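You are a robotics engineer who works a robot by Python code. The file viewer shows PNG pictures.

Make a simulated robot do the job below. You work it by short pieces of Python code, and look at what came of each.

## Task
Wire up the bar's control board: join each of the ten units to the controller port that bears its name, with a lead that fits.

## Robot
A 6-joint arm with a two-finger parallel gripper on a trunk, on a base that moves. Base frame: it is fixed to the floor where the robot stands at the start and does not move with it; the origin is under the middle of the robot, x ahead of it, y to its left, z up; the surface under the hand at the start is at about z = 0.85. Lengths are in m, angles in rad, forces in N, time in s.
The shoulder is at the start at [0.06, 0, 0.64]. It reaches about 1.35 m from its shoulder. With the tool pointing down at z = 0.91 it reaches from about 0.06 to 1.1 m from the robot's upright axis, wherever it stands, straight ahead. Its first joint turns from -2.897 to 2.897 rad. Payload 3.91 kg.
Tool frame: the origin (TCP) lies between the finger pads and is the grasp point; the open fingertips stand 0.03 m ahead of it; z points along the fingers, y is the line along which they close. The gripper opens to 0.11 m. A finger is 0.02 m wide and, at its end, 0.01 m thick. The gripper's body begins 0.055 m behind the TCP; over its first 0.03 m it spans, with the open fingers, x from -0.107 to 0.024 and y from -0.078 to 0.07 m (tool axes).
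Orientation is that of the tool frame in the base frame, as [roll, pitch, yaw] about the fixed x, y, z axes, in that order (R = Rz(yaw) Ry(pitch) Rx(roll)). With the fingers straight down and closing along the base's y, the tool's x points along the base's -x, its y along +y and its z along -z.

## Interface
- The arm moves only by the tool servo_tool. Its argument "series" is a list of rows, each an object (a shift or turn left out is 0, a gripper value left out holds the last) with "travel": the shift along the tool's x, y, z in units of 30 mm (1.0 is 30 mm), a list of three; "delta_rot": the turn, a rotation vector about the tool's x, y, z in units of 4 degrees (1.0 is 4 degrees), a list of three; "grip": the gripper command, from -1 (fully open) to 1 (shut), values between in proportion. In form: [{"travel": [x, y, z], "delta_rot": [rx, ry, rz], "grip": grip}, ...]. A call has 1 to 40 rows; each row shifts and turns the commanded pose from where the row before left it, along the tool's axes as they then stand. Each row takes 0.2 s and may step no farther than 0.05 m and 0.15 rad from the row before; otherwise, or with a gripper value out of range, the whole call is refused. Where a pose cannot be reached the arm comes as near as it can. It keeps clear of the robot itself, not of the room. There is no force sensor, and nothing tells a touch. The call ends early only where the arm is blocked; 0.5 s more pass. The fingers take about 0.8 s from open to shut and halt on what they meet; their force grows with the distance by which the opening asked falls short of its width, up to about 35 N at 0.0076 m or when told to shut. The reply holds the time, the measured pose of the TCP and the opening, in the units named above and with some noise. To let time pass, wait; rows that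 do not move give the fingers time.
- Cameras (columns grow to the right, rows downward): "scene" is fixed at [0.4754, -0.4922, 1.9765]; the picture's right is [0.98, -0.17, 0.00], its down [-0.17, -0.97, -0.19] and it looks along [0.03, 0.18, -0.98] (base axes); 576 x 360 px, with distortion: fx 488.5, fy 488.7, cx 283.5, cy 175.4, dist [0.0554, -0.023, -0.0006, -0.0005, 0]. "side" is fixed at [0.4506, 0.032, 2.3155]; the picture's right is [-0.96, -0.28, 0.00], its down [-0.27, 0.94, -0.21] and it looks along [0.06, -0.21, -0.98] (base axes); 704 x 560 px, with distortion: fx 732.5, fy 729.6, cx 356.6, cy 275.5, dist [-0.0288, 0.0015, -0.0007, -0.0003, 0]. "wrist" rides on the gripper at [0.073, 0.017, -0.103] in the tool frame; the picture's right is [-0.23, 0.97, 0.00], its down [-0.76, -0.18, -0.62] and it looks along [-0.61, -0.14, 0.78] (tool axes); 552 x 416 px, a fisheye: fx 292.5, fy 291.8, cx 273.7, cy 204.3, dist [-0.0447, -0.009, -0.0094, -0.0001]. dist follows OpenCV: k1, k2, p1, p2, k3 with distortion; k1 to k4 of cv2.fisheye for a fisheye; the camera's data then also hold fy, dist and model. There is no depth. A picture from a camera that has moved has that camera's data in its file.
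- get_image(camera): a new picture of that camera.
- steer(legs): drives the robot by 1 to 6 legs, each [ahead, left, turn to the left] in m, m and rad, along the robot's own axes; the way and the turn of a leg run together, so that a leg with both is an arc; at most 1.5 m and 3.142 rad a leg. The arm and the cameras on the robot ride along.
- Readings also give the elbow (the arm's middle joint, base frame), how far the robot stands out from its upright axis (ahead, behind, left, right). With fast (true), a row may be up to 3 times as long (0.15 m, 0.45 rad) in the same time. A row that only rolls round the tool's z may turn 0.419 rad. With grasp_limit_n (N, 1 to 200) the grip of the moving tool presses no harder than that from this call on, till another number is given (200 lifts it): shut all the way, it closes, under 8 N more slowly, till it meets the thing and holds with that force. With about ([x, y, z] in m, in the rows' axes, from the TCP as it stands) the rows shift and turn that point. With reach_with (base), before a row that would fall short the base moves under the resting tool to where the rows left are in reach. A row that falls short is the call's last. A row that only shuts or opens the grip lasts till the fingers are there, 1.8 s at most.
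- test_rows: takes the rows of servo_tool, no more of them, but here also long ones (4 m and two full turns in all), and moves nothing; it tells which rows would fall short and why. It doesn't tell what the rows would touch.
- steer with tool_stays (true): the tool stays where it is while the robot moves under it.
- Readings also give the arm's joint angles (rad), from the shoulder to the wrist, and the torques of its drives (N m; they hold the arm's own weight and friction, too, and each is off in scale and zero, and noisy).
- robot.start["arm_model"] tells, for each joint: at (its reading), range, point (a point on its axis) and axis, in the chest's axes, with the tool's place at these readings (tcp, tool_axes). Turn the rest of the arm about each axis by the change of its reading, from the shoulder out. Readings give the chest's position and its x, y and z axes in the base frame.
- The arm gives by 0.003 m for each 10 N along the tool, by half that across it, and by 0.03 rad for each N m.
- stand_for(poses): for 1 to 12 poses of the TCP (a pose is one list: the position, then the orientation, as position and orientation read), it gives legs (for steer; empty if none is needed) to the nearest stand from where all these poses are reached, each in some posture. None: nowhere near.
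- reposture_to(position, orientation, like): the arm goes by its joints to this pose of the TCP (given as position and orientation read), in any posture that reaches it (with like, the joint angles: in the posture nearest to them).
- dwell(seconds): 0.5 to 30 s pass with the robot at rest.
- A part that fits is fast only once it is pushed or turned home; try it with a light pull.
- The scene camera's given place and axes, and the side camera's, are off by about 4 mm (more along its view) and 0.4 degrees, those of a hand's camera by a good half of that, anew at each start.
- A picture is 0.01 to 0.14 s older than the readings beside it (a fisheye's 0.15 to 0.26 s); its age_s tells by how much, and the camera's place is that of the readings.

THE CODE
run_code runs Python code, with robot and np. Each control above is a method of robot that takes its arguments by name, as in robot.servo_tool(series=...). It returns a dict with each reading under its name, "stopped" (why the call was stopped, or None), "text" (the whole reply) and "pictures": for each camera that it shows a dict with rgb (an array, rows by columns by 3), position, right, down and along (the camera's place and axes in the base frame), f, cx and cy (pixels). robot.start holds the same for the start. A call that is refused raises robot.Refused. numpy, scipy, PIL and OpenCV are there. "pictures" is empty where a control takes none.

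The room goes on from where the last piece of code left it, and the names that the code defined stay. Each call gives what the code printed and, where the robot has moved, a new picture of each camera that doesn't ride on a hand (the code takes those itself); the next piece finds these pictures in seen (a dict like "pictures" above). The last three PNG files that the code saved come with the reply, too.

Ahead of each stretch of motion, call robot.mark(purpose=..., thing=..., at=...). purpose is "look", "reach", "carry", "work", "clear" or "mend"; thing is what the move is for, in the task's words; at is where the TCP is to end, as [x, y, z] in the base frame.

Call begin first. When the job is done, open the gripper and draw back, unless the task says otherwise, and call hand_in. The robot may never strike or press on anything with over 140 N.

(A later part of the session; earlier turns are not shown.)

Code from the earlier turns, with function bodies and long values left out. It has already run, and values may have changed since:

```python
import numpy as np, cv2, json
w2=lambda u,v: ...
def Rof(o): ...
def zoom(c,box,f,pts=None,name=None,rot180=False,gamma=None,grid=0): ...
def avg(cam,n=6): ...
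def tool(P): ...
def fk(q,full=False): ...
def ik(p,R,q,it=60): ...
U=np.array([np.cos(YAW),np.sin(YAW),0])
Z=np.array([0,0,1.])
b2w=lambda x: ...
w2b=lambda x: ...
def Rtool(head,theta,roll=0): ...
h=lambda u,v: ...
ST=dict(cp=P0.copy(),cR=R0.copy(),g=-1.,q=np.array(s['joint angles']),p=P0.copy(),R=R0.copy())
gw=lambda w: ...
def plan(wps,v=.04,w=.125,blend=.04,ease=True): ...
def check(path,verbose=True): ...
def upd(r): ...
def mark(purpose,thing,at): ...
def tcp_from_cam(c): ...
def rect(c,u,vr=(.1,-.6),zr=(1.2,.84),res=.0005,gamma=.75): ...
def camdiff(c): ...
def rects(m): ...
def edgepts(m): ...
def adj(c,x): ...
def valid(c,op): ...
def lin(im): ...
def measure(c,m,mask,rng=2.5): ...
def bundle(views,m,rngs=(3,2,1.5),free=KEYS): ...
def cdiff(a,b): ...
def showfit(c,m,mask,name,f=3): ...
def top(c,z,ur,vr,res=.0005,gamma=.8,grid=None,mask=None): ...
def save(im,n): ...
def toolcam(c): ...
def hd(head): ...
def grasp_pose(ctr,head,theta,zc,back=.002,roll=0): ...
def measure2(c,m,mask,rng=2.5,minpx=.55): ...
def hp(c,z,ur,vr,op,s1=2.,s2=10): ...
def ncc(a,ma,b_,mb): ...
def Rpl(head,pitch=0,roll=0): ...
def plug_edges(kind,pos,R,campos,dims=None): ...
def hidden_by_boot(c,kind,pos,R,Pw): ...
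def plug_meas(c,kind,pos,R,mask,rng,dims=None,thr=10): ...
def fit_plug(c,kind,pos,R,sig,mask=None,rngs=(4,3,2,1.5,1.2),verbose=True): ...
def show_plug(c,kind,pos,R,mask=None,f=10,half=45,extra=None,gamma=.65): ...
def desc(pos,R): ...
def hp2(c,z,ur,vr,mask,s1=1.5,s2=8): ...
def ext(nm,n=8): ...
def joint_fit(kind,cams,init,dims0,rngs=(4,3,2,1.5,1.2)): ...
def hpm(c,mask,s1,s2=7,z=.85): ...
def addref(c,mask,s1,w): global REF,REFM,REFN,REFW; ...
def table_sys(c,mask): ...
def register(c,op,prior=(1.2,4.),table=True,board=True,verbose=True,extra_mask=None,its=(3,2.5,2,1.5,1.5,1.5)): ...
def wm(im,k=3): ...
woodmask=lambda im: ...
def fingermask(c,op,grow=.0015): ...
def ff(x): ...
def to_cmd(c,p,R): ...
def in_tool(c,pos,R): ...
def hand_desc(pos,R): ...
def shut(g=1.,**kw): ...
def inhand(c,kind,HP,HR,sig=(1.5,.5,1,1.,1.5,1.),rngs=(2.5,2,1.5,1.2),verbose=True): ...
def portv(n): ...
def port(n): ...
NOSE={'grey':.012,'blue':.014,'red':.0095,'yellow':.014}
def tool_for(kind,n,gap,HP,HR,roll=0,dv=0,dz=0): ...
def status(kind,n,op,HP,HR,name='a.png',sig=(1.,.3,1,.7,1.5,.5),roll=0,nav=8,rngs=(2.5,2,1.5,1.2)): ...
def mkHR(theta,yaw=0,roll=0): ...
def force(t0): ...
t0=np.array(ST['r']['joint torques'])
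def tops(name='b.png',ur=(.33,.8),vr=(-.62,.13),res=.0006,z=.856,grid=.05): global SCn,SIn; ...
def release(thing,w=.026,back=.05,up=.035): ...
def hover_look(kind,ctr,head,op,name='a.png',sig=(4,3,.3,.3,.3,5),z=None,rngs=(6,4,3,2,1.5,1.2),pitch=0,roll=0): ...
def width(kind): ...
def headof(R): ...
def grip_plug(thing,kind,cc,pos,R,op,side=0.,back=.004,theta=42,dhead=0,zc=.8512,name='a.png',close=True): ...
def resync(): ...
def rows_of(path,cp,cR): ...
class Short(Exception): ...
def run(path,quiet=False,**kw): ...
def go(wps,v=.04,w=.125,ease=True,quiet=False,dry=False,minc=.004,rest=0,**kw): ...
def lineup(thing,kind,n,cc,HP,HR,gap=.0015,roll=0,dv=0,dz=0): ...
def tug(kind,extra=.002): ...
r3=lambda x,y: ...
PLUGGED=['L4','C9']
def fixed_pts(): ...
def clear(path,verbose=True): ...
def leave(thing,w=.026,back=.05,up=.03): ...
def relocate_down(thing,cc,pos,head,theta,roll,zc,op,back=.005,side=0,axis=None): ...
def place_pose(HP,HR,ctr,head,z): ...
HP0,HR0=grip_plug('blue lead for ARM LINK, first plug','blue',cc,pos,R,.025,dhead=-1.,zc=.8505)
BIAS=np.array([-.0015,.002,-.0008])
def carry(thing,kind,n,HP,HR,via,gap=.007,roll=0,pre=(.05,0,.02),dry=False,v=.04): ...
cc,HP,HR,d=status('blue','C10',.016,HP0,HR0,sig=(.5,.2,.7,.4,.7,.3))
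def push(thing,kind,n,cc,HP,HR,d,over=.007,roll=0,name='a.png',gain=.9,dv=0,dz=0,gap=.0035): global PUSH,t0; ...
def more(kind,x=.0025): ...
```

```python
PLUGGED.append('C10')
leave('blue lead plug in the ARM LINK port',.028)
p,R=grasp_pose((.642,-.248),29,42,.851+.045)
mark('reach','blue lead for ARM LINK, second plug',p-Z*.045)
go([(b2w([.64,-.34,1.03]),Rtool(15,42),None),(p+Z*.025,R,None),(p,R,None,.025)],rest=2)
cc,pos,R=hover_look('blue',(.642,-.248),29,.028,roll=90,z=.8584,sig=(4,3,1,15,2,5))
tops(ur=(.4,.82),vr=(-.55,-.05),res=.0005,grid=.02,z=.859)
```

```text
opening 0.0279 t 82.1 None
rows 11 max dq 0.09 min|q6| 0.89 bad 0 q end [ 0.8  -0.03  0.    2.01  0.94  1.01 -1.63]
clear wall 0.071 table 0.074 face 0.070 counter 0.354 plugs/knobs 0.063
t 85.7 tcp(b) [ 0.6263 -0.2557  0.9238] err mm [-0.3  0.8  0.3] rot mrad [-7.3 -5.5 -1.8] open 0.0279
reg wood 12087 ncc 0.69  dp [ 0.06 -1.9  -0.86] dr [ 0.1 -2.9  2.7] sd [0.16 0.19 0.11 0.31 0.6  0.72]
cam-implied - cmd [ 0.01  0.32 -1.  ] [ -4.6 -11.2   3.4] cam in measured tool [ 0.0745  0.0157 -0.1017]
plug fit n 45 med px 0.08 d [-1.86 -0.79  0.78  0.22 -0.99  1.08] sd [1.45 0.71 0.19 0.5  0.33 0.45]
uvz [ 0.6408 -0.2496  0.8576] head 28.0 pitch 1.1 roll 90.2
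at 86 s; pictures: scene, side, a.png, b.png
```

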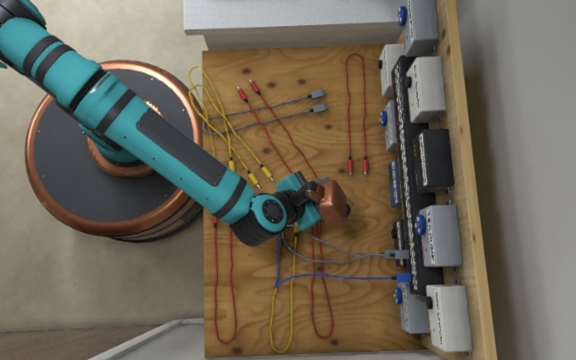

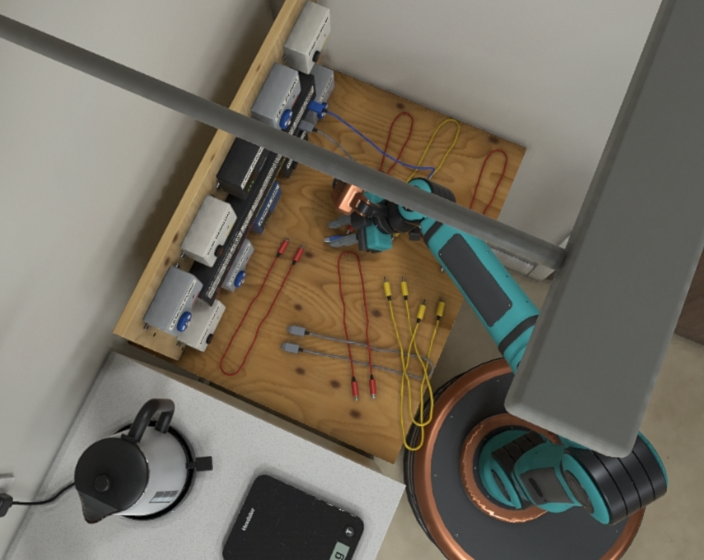

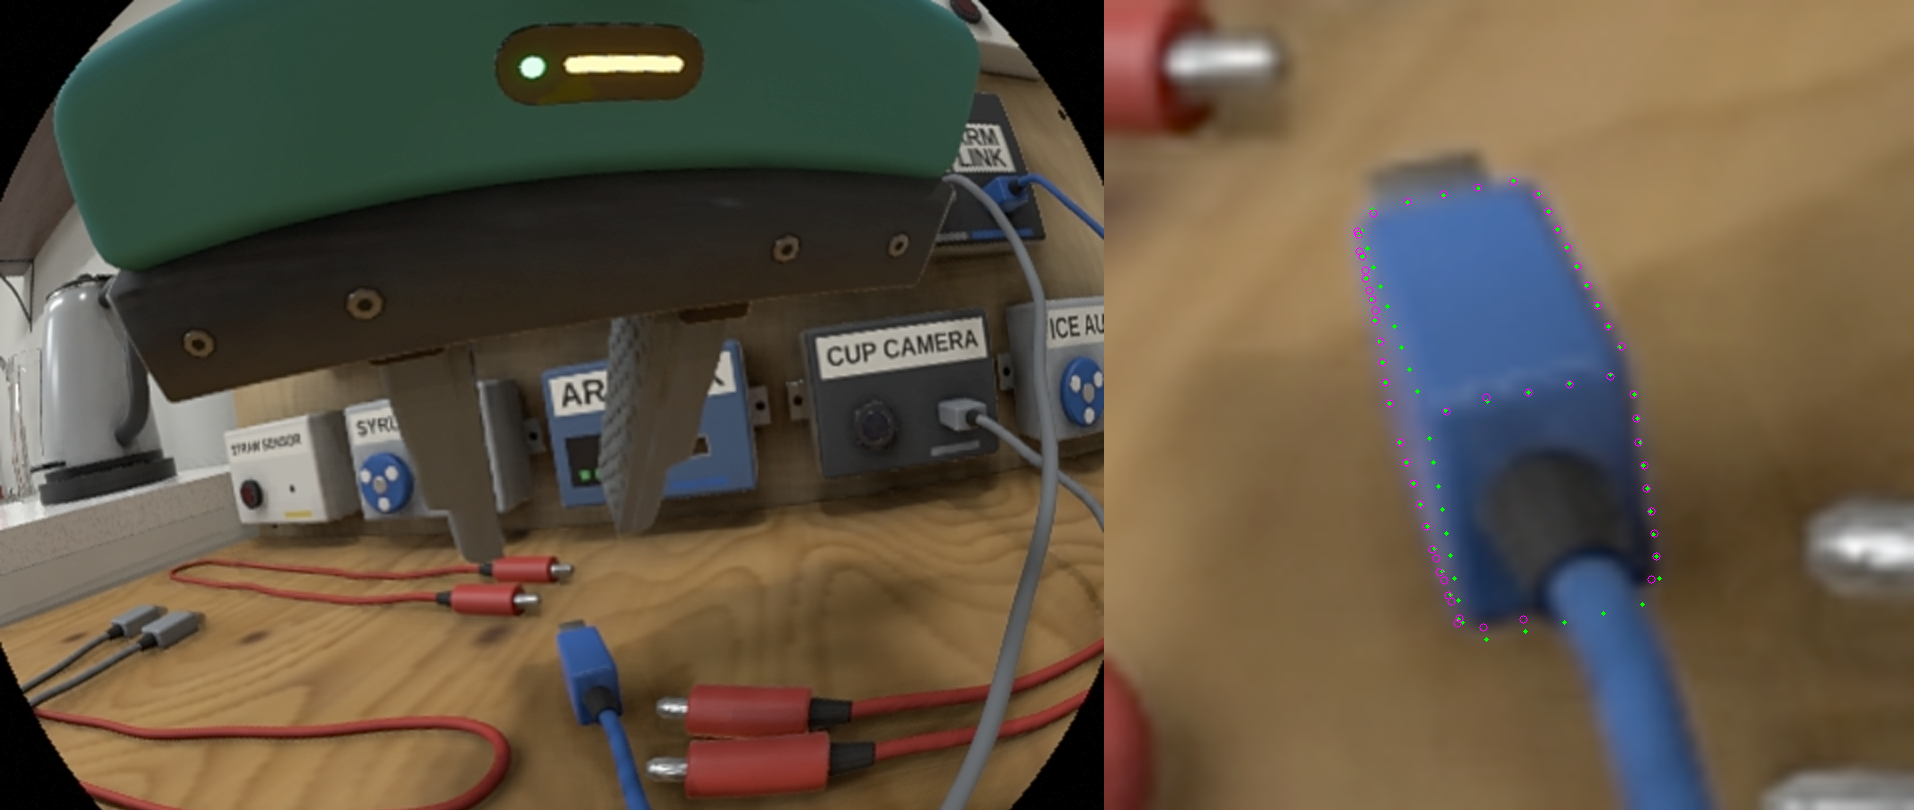

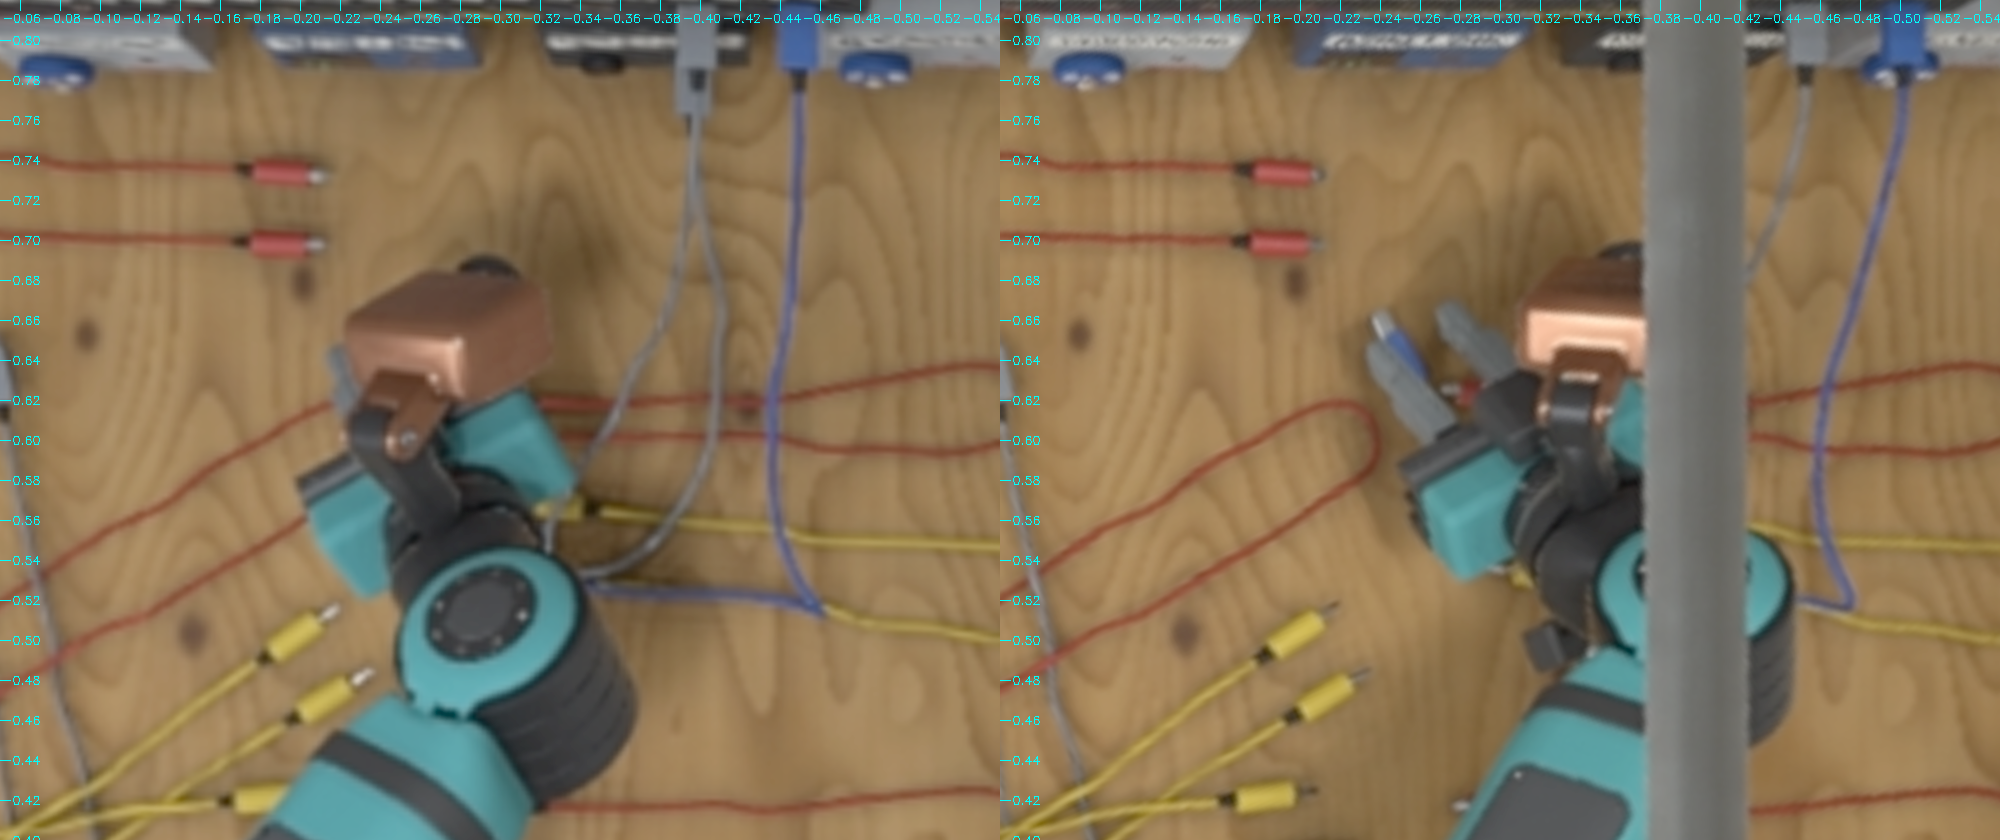

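```python
h_=headof(R); lf=b2w([-np.sin(np.radians(h_)),np.cos(np.radians(h_)),0])
pg,Rg=grasp_pose(w2b(pos+lf*.0065)[:2],h_,42,.8595,back=0); pc,Rc=to_cmd(cc,pg,Rg); Rc=Rg
mark('mend','second blue plug, to lay it flat',pc+lf*.015+Z*.006)
go([(pc+Z*.012,Rc,None),(pc,Rc,None,.012),(pc+lf*.002,Rc,None,.004),(pc+lf*.016+Z*.007,Rc,None,.005),(pc+lf*.010+Z*.032,Rc,None,.015)],rest=2)
ct=w2b(pos+lf*.014)[:2]
cc,pos,R=hover_look('blue',ct,h_,.028,sig=(4,4,.5,3,1,6))
```

```text
rows 11 max dq 0.03 min|q6| 0.95 bad 0 q end [ 0.79 -0.05  0.    2.04  0.95  0.98 -1.62]
clear wall 0.208 table 0.040 face 0.115 counter 0.336 plugs/knobs 0.106
t 88.0 tcp(b) [ 0.619  -0.2402  0.9178] err mm [-0.2  2.5 -2.2] rot mrad [-2.2 -3.7  0.6] open 0.0279
reg wood 12364 ncc 0.71  dp [ 0.86 -0.66 -0.38] dr [ 1.6 -4.3  2.6] sd [0.15 0.18 0.11 0.28 0.56 0.69]
cam-implied - cmd [-0.75  1.58 -1.72] [-1.8 -7.6  3.3] cam in measured tool [ 0.0735  0.016  -0.1037]
plug fit n 34 med px 0.16 d [ 5.74 -2.67  0.5   0.2  -2.39  4.51] sd [0.83 0.2  0.4  0.92 0.33 0.46]
uvz [ 0.6405 -0.2369  0.8564] head 32.5 pitch 2.4 roll 0.1
at 88 s; pictures: scene, side, a.png
```

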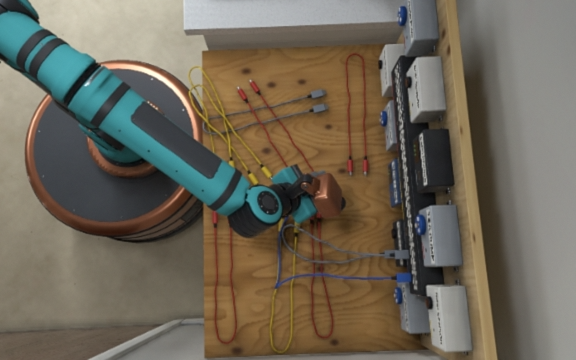

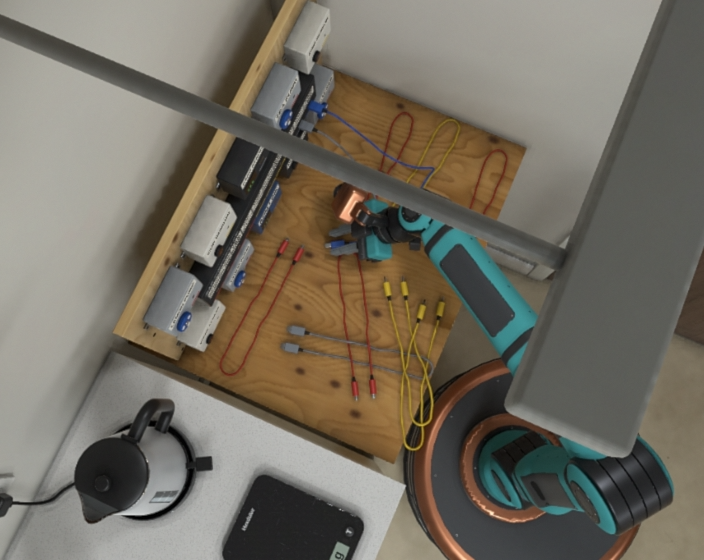

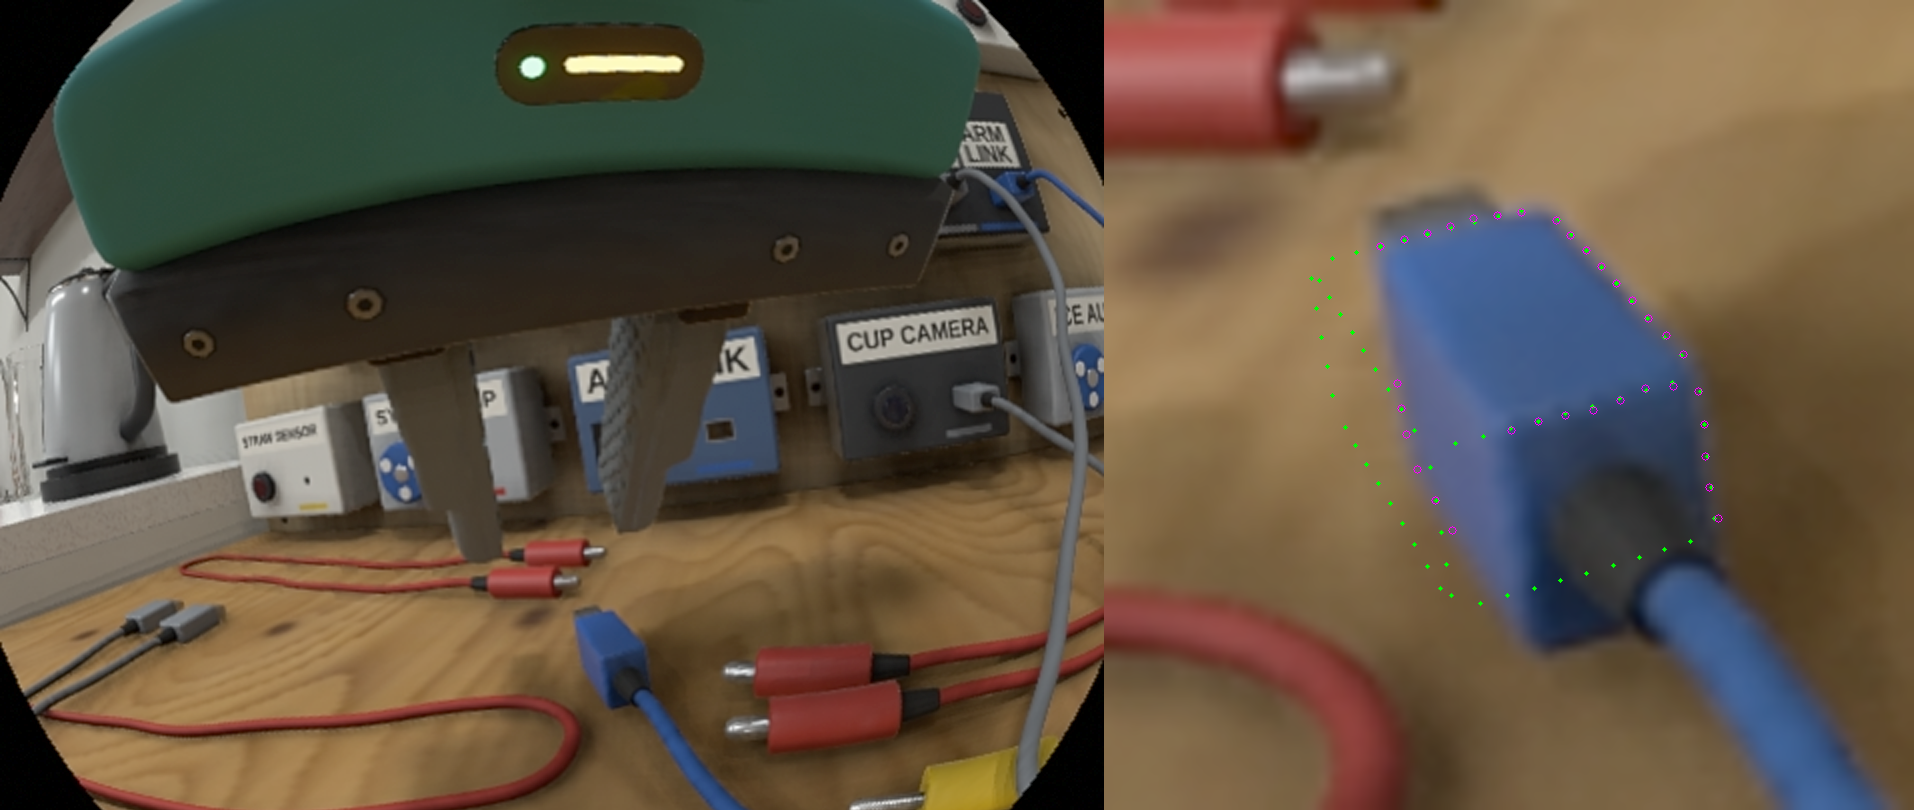

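```python
mk=fingermask(cc,.028,.0005)==0
pos,R=fit_plug(cc,'blue',b2w([.637,-.241,.8582]),Rpl(34,0,90),(4,.7,3,3,5,1),mk,(5,4,3,2,1.5,1.2)); print(desc(pos,R))
save(show_plug(cc,'blue',pos,R,mk,f=9,half=45),'b.png')
h_=headof(R); lf=b2w([-np.sin(np.radians(h_)),np.cos(np.radians(h_)),0])
piv=pos-lf*.00575-Z*.008
def corner_pose(c_,lat,hgt,op=.028):
    "right finger's inner lowest corner at lat (to the right of the pivot edge) and hgt"
    P=piv-lf*lat+lf*op/2; pg,Rg=grasp_pose(w2b(P)[:2],h_,42,piv[2]+hgt,back=0); return to_cmd(c_,pg,Rg)
pc,Rc=corner_pose(cc,-.0028,.0175); mark('mend','second blue plug, to lay it flat',corner_pose(cc,.010,.006)[0])
go([(pc+Z*.008,Rc,None,.02),(pc,Rc,None,.008)],rest=2)
c3,pos3,R3=hover_look('blue',w2b(pos)[:2],h_,.028,roll=90,z=pos[2],sig=(1,1,1,2,1,1),rngs=(3,2,1.5,1.2))
pt,Rt=tcp_from_cam(c3); k=pt+Rt@[.0098,-.014,.03]-(pos3-lf*.00575-Z*.008); print('corner right of edge mm %.1f height %.1f along %.1f'%(-k@lf*1e3,k[2]*1e3,k@R3[:,0]*1e3))
```

```text
plug fit n 60 med px 0.17 d [-2.97 -0.21 -1.56 -1.71 -2.54  0.7 ] sd [0.71 0.35 0.19 0.39 0.24 0.37]
uvz [ 0.6337 -0.2414  0.858 ] head 31.5 pitch 0.7 roll 88.3
rows 6 max dq 0.03 min|q6| 0.99 bad 0 q end [ 0.8  -0.03  0.    2.06  0.96  1.01 -1.7 ]
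clear wall 0.217 table 0.048 face 0.123 counter 0.339 plugs/knobs 0.116
t 89.3 tcp(b) [ 0.6149 -0.2407  0.8957] err mm [-0.4  1.  -1. ] rot mrad [-2.8 -0.6 -4.8] open 0.0279
reg wood 9674 ncc 0.69  dp [ 0.4  -1.63 -0.2 ] dr [ 2.9 -2.8  2.2] sd [0.2  0.24 0.1  0.35 0.56 1.02]
cam-implied - cmd [ 0.42  0.42 -1.93] [ 0.3 -7.2 -1.4] cam in measured tool [ 0.0741  0.0155 -0.1016]
plug fit n 57 med px 0.18 d [ 1.18 -0.01  0.01 -1.44 -0.25  0.11] sd [0.57 0.2  0.1  0.37 0.2  0.42]
uvz [ 0.6347 -0.2408  0.858 ] head 31.2 pitch 0.1 roll 88.6
corner right of edge mm -1.2 height 17.4 along -0.7
at 89 s; pictures: scene, side, b.png, a.png
```

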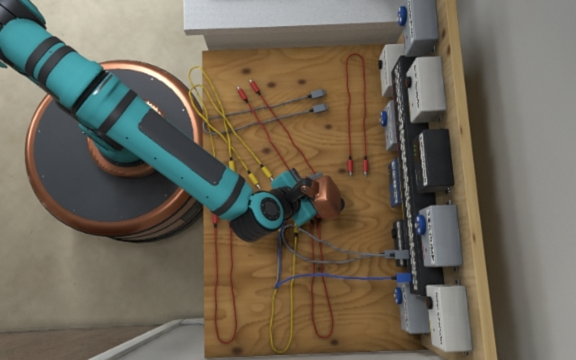

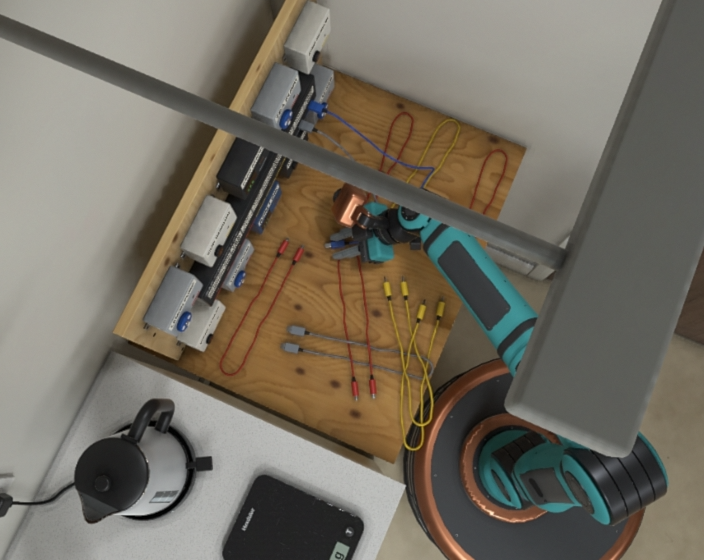

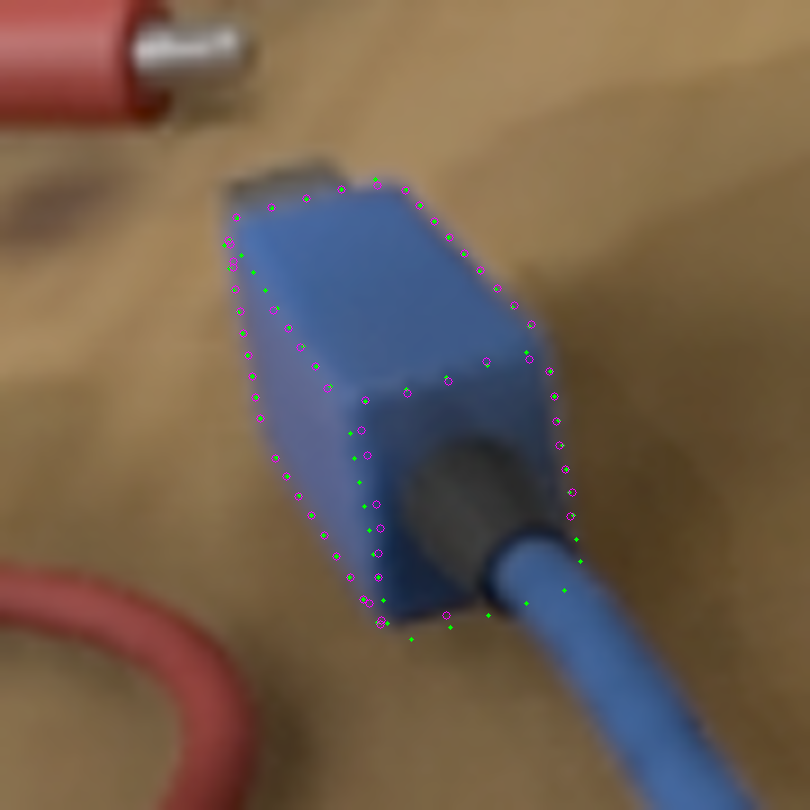

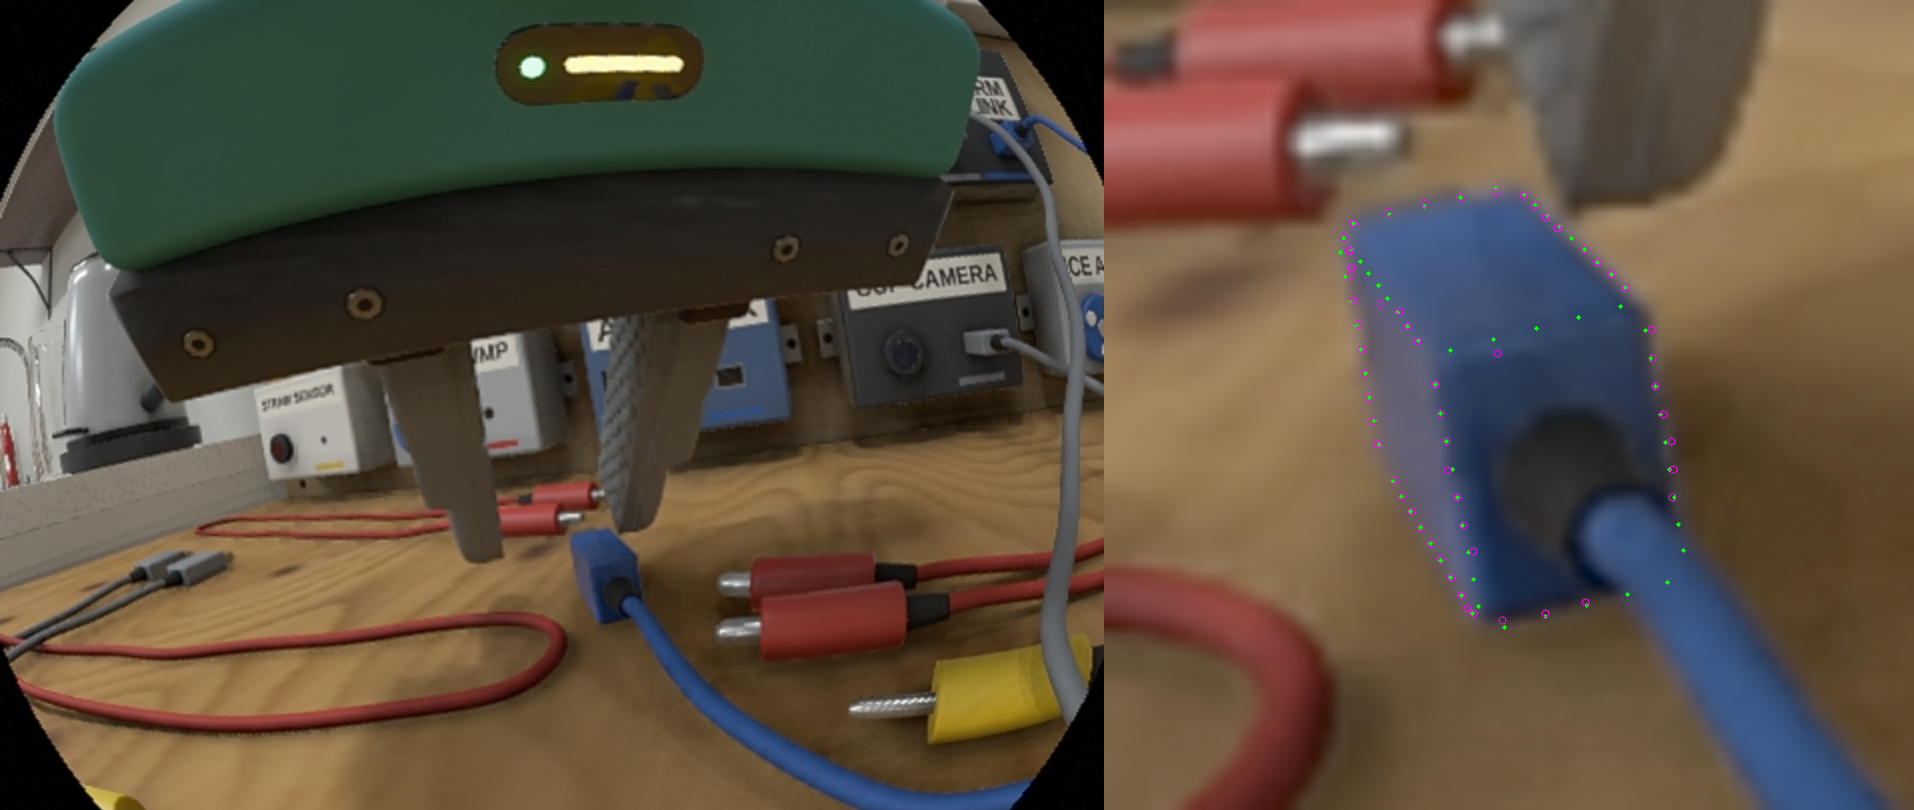

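```python
piv=pos3-lf*.00575-Z*.008
w=[(*corner_pose(c3,a*1e-3,b_*1e-3),None,.003) for a,b_ in((-2.8,16.8),(-2.8,14.6),(0,14.7),(4,13.8),(8,11),(10.5,7.5),(11.5,5.5))]
w=[(p_,w[0][1],g_,v_) for p_,R_,g_,v_ in w]
go(w,rest=1,quiet=True)
c=avg('wrist',4); im1=zoom(c,(200,70,340,190),6,rot180=True,gamma=.7)
save(im1,'b.png')
```

```text
at 92 s; pictures: scene, side, b.png
```

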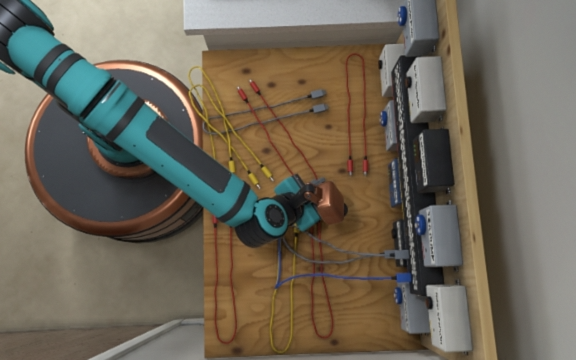

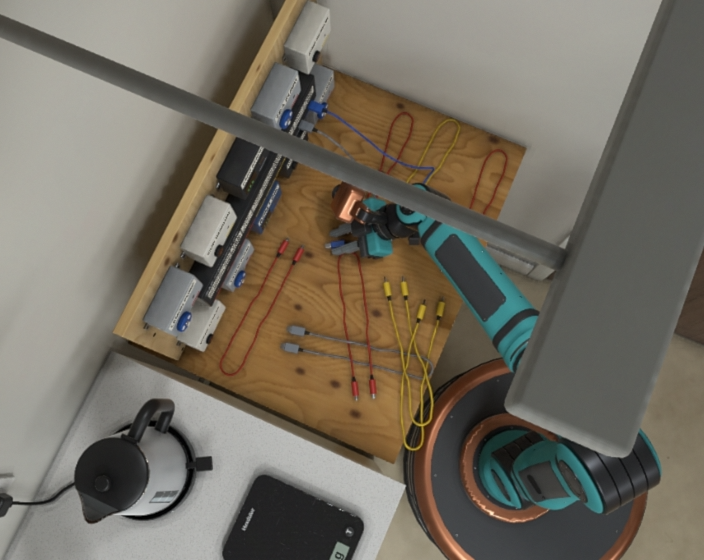

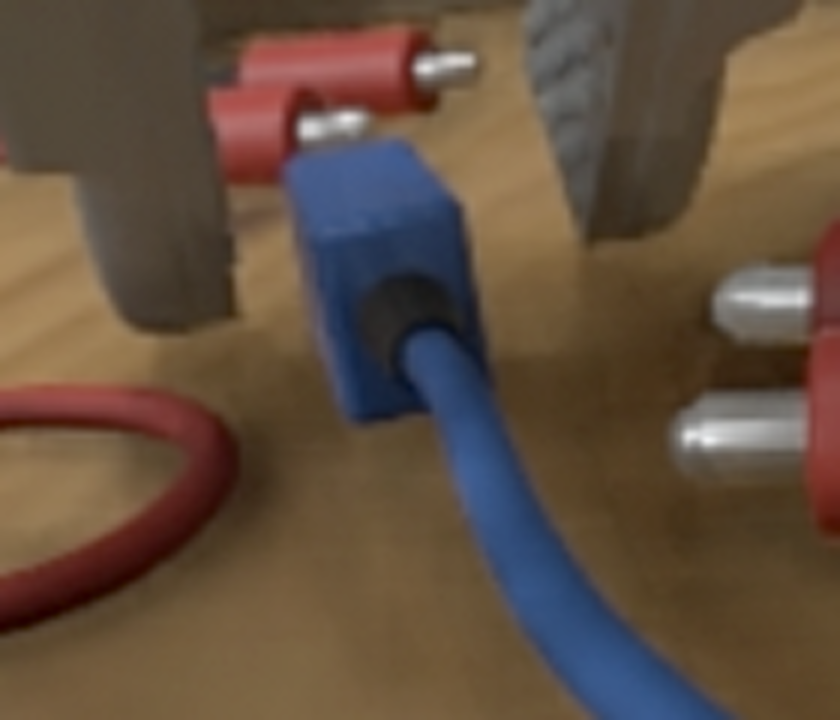

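```python
def edge_look(name,roll=89,sig=(1,2,2,6,1,2),rngs=(5,4,3,2,1.5,1.2),ctr=None,z=None):
    c3,pos3,R3=hover_look('blue',w2b(POS)[:2] if ctr is None else ctr,h_,.028,roll=roll,z=z or POS[2],sig=sig,rngs=rngs,name=name)
    pt,Rt=tcp_from_cam(c3); k=pt+Rt@[.0098,-.014,.03]-(pos3-lf*.00575-Z*.008); print('corner right of edge mm %.1f height %.1f along %.1f'%(-k@lf*1e3,k[2]*1e3,k@R3[:,0]*1e3))
    return c3,pos3,R3
POS=pos3
c3,pos3,R3=edge_look('b.png'); POS=pos3; piv=pos3-lf*.00575-Z*.008
Rk=ST['cR'].copy()
cp_=lambda a,b_,v=.006:(corner_pose(c3,a*1e-3,b_*1e-3)[0],Rk,None,v)
go([cp_(10,20,.015),cp_(-4,20,.012),cp_(-4,13.5,.004)],rest=2,quiet=True)
c4,pos4,R4=edge_look('a.png')
```

```text
reg wood 8117 ncc 0.67  dp [ 1.25 -2.09 -1.31] dr [ 2.6 -1.6  3.3] sd [0.24 0.28 0.1  0.38 0.58 1.21]
cam-implied - cmd [-0.1   0.39 -1.33] [ 1.1 -5.4  4.5] cam in measured tool [ 0.0735  0.0162 -0.1032]
plug fit n 56 med px 0.19 d [-0.23 -0.16 -0.    0.93 -0.05  1.46] sd [0.74 0.18 0.07 0.36 0.23 0.31]
uvz [ 0.6345 -0.2409  0.8578] head 31.4 pitch 1.5 roll 89.9
corner right of edge mm 11.1 height 6.4 along 0.1
reg wood 9541 ncc 0.71  dp [ 0.41 -0.83 -0.29] dr [ 3.3 -3.6  3.5] sd [0.2  0.24 0.1  0.35 0.56 1.03]
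cam-implied - cmd [-0.47  0.13  1.43] [ -1.1 -13.9   3.3] cam in measured tool [ 0.0739  0.0156 -0.1022]
plug fit n 53 med px 0.20 d [ 0.45  0.12 -0.08 -0.01 -0.08  0.11] sd [0.65 0.23 0.11 0.38 0.23 0.45]
uvz [ 0.6348 -0.2406  0.8579] head 31.4 pitch 0.1 roll 89.0
corner right of edge mm -3.8 height 16.4 along -0.5
at 93 s; pictures: scene, side, b.png, a.png
```

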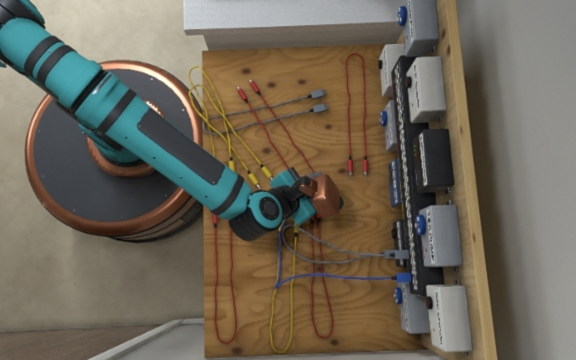

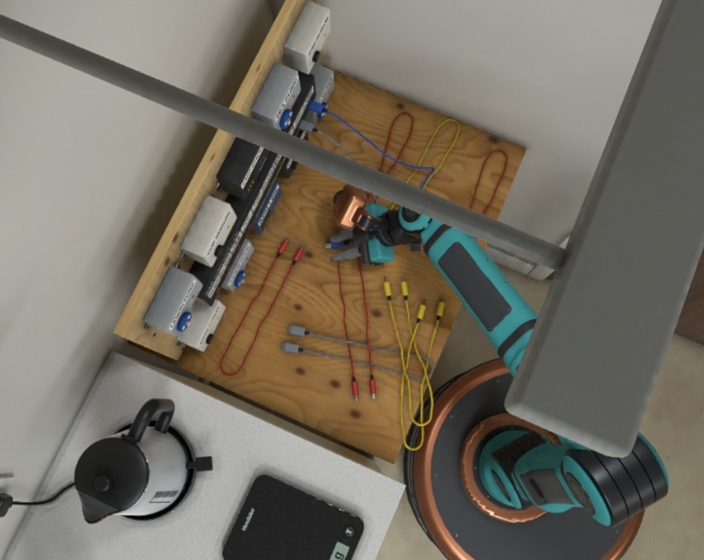

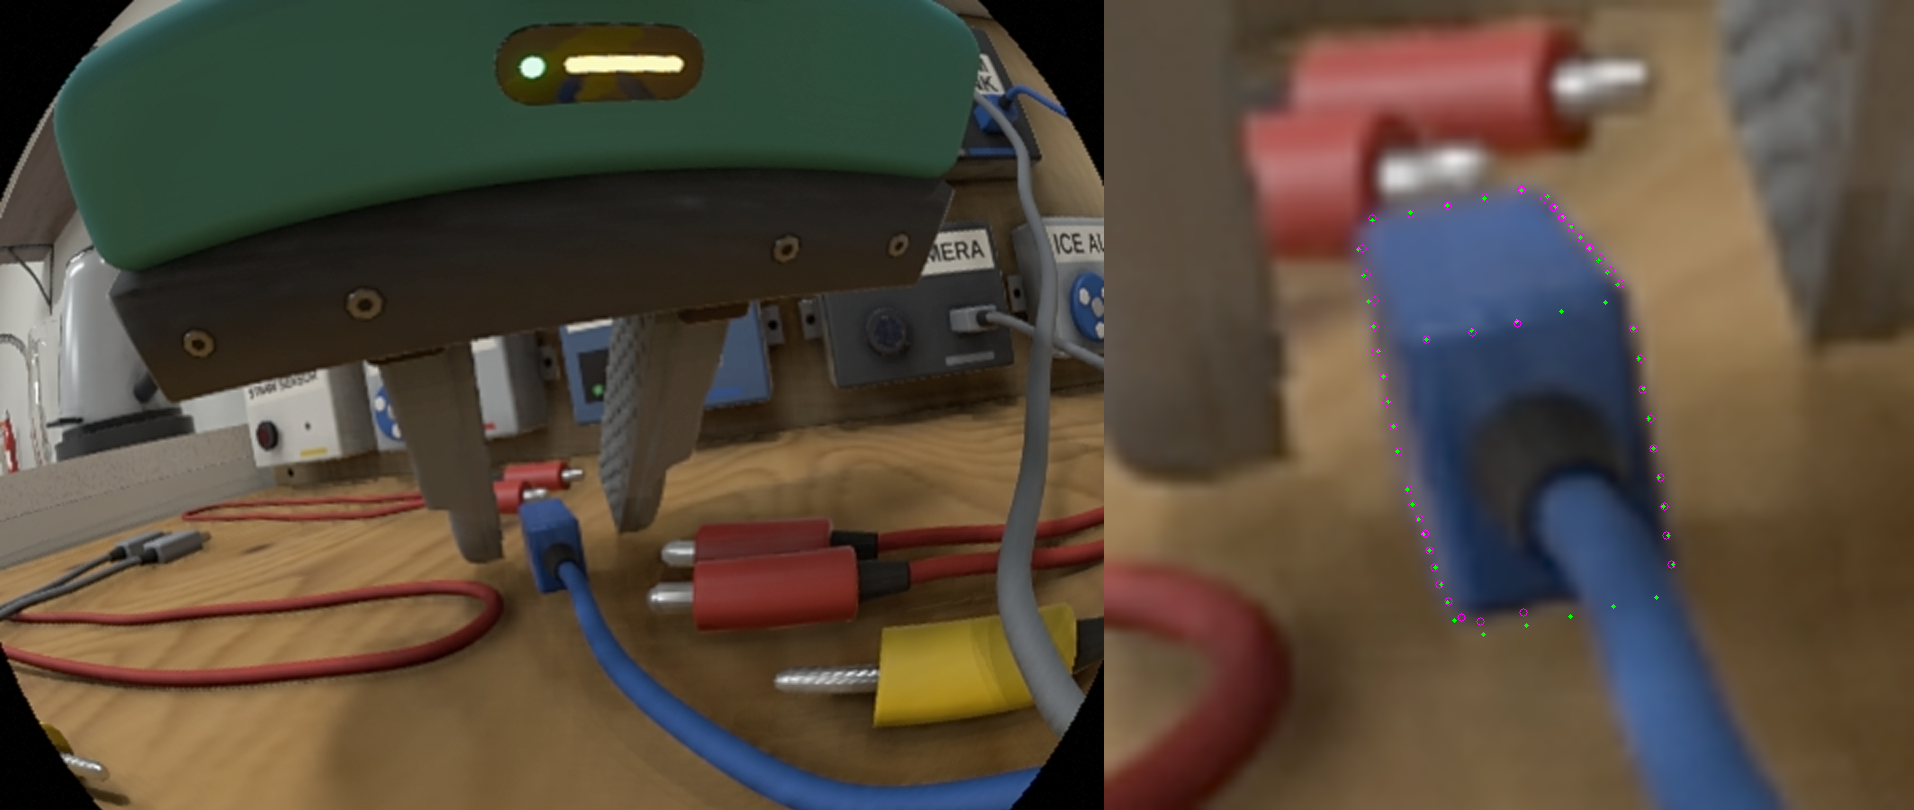

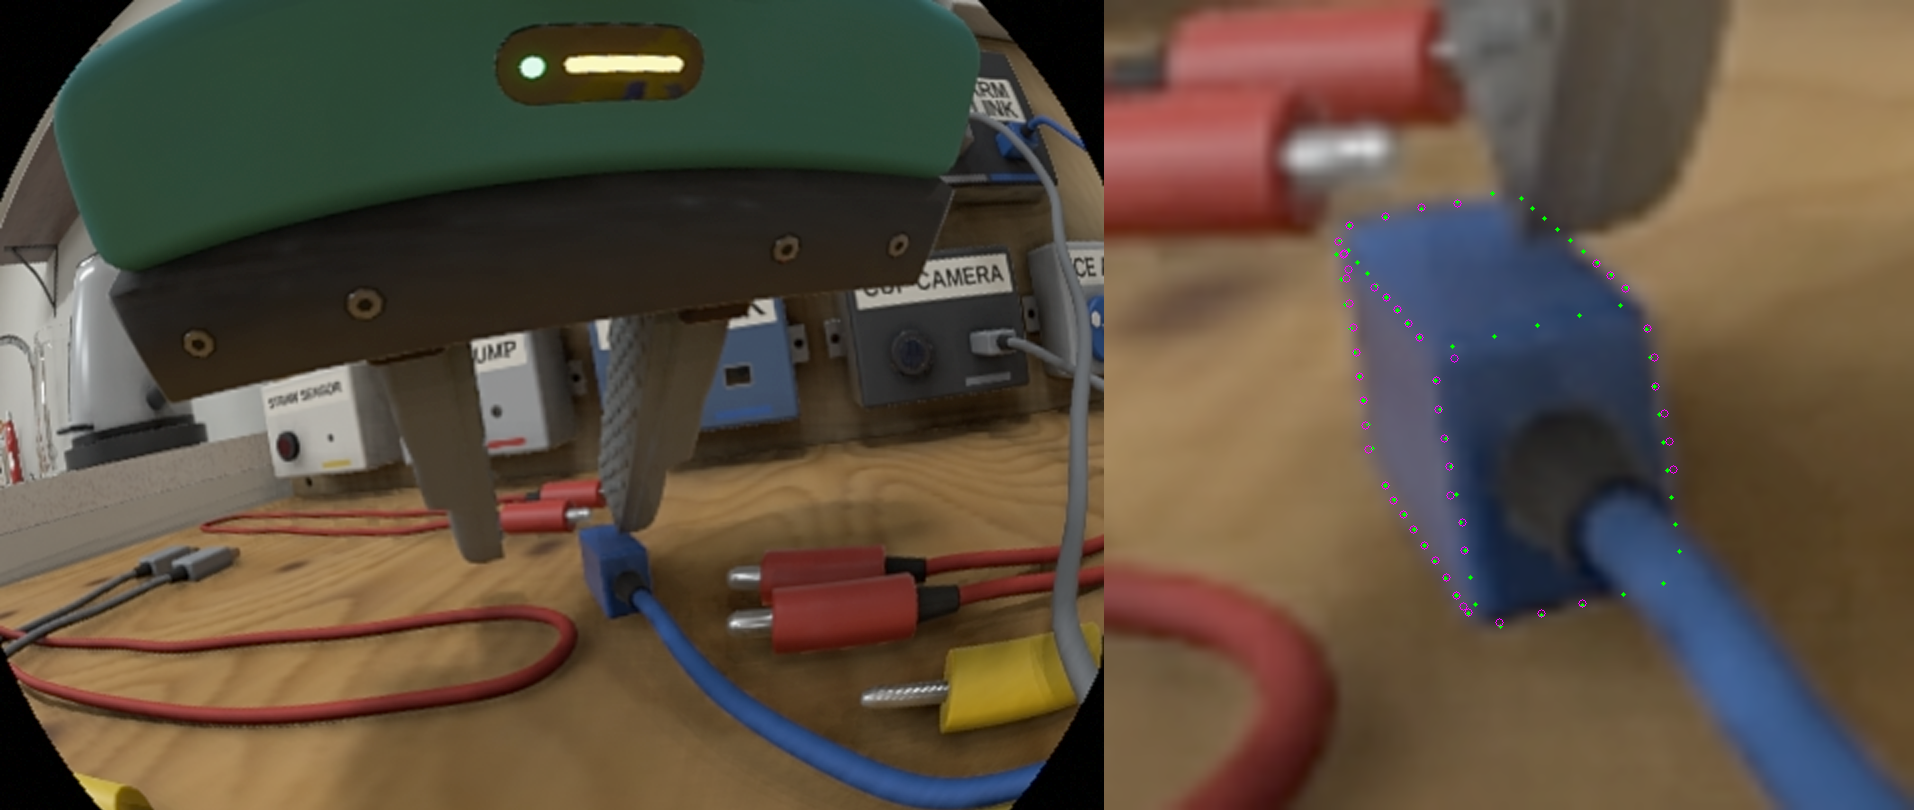

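```python
go([cp_(0,13,.003),cp_(4,11.8,.003),cp_(7,9.5,.003)],rest=1,quiet=True)
c=avg('wrist',4); im1=zoom(c,(200,70,340,190),6,rot180=True,gamma=.7); save(im1,'b.png')
```

```text
at 96 s; pictures: scene, side, b.png
```

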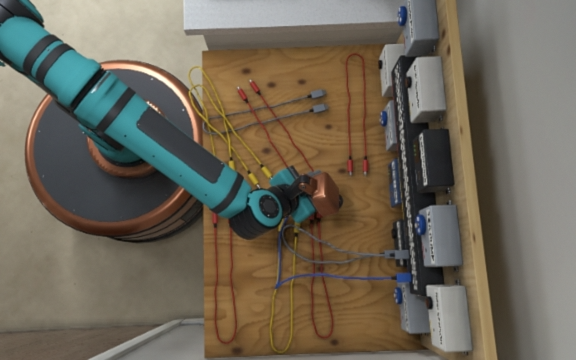

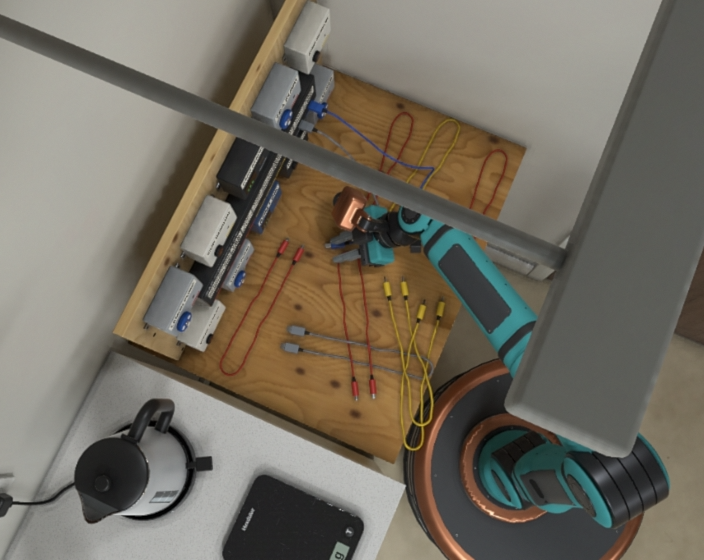

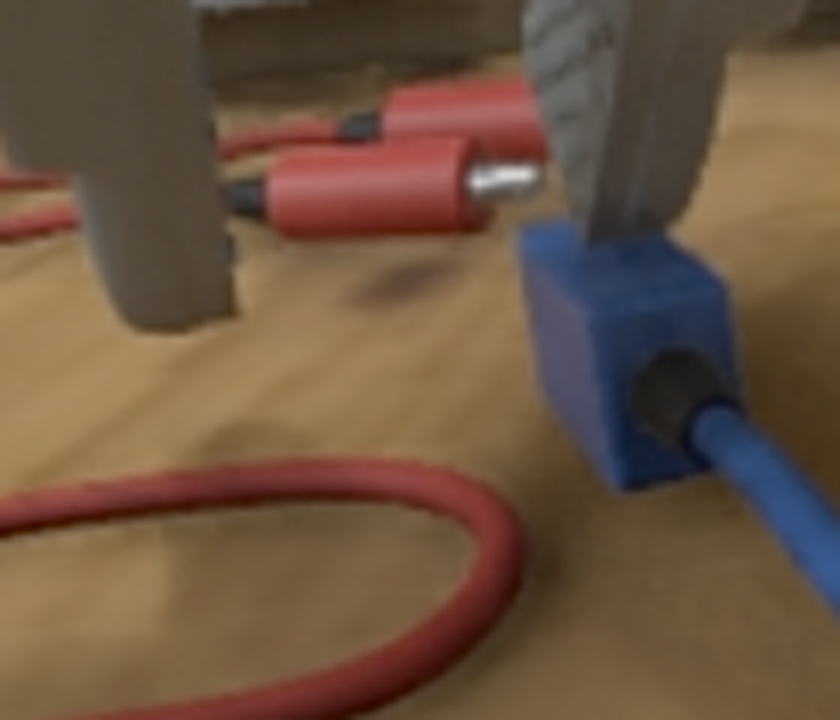

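```python
_avg=avg
def avg(cam,n=6):
    c=_avg(cam,n); c['cp'],c['cR']=ST['cp'].copy(),ST['cR'].copy(); return c
def to_cmd(c,p,R):
    pt,Rt=tcp_from_cam(c); return c['cp']+(p-pt), R@Rt.T@c['cR']
c3,pos3,R3=edge_look('a.png'); POS=pos3; piv=pos3-lf*.00575-Z*.008
print((w2b(tcp_from_cam(c3)[0]-c3['cp'])*1e3))
go([cp_(-7,18,.004),cp_(-3.8,18,.004),cp_(-3.8,13.3,.004),cp_(0,13,.003),cp_(4,11.8,.003),cp_(7,9.5,.003)],rest=1,quiet=True)
c=avg('wrist',4); im1=zoom(c,(200,70,340,190),6,rot180=True,gamma=.7); save(im1,'b.png')
```

```text
reg wood 10024 ncc 0.74  dp [ 0.87 -0.65 -0.4 ] dr [3.5 2.4 4.3] sd [0.19 0.23 0.09 0.32 0.51 0.97]
cam-implied - cmd [-0.49  0.45 -0.92] [ 0.9 -5.3  7. ] cam in measured tool [ 0.0743  0.0167 -0.1032]
plug fit n 49 med px 0.14 d [ 0.    0.46  0.04 -0.83 -0.01  0.12] sd [0.61 0.23 0.13 0.4  0.22 0.47]
uvz [ 0.6345 -0.2409  0.8583] head 31.5 pitch 0.1 roll 88.2
corner right of edge mm -8.7 height 16.8 along 0.2
[-0.4884  0.4519 -0.9227]
at 98 s; pictures: scene, side, a.png, b.png
```

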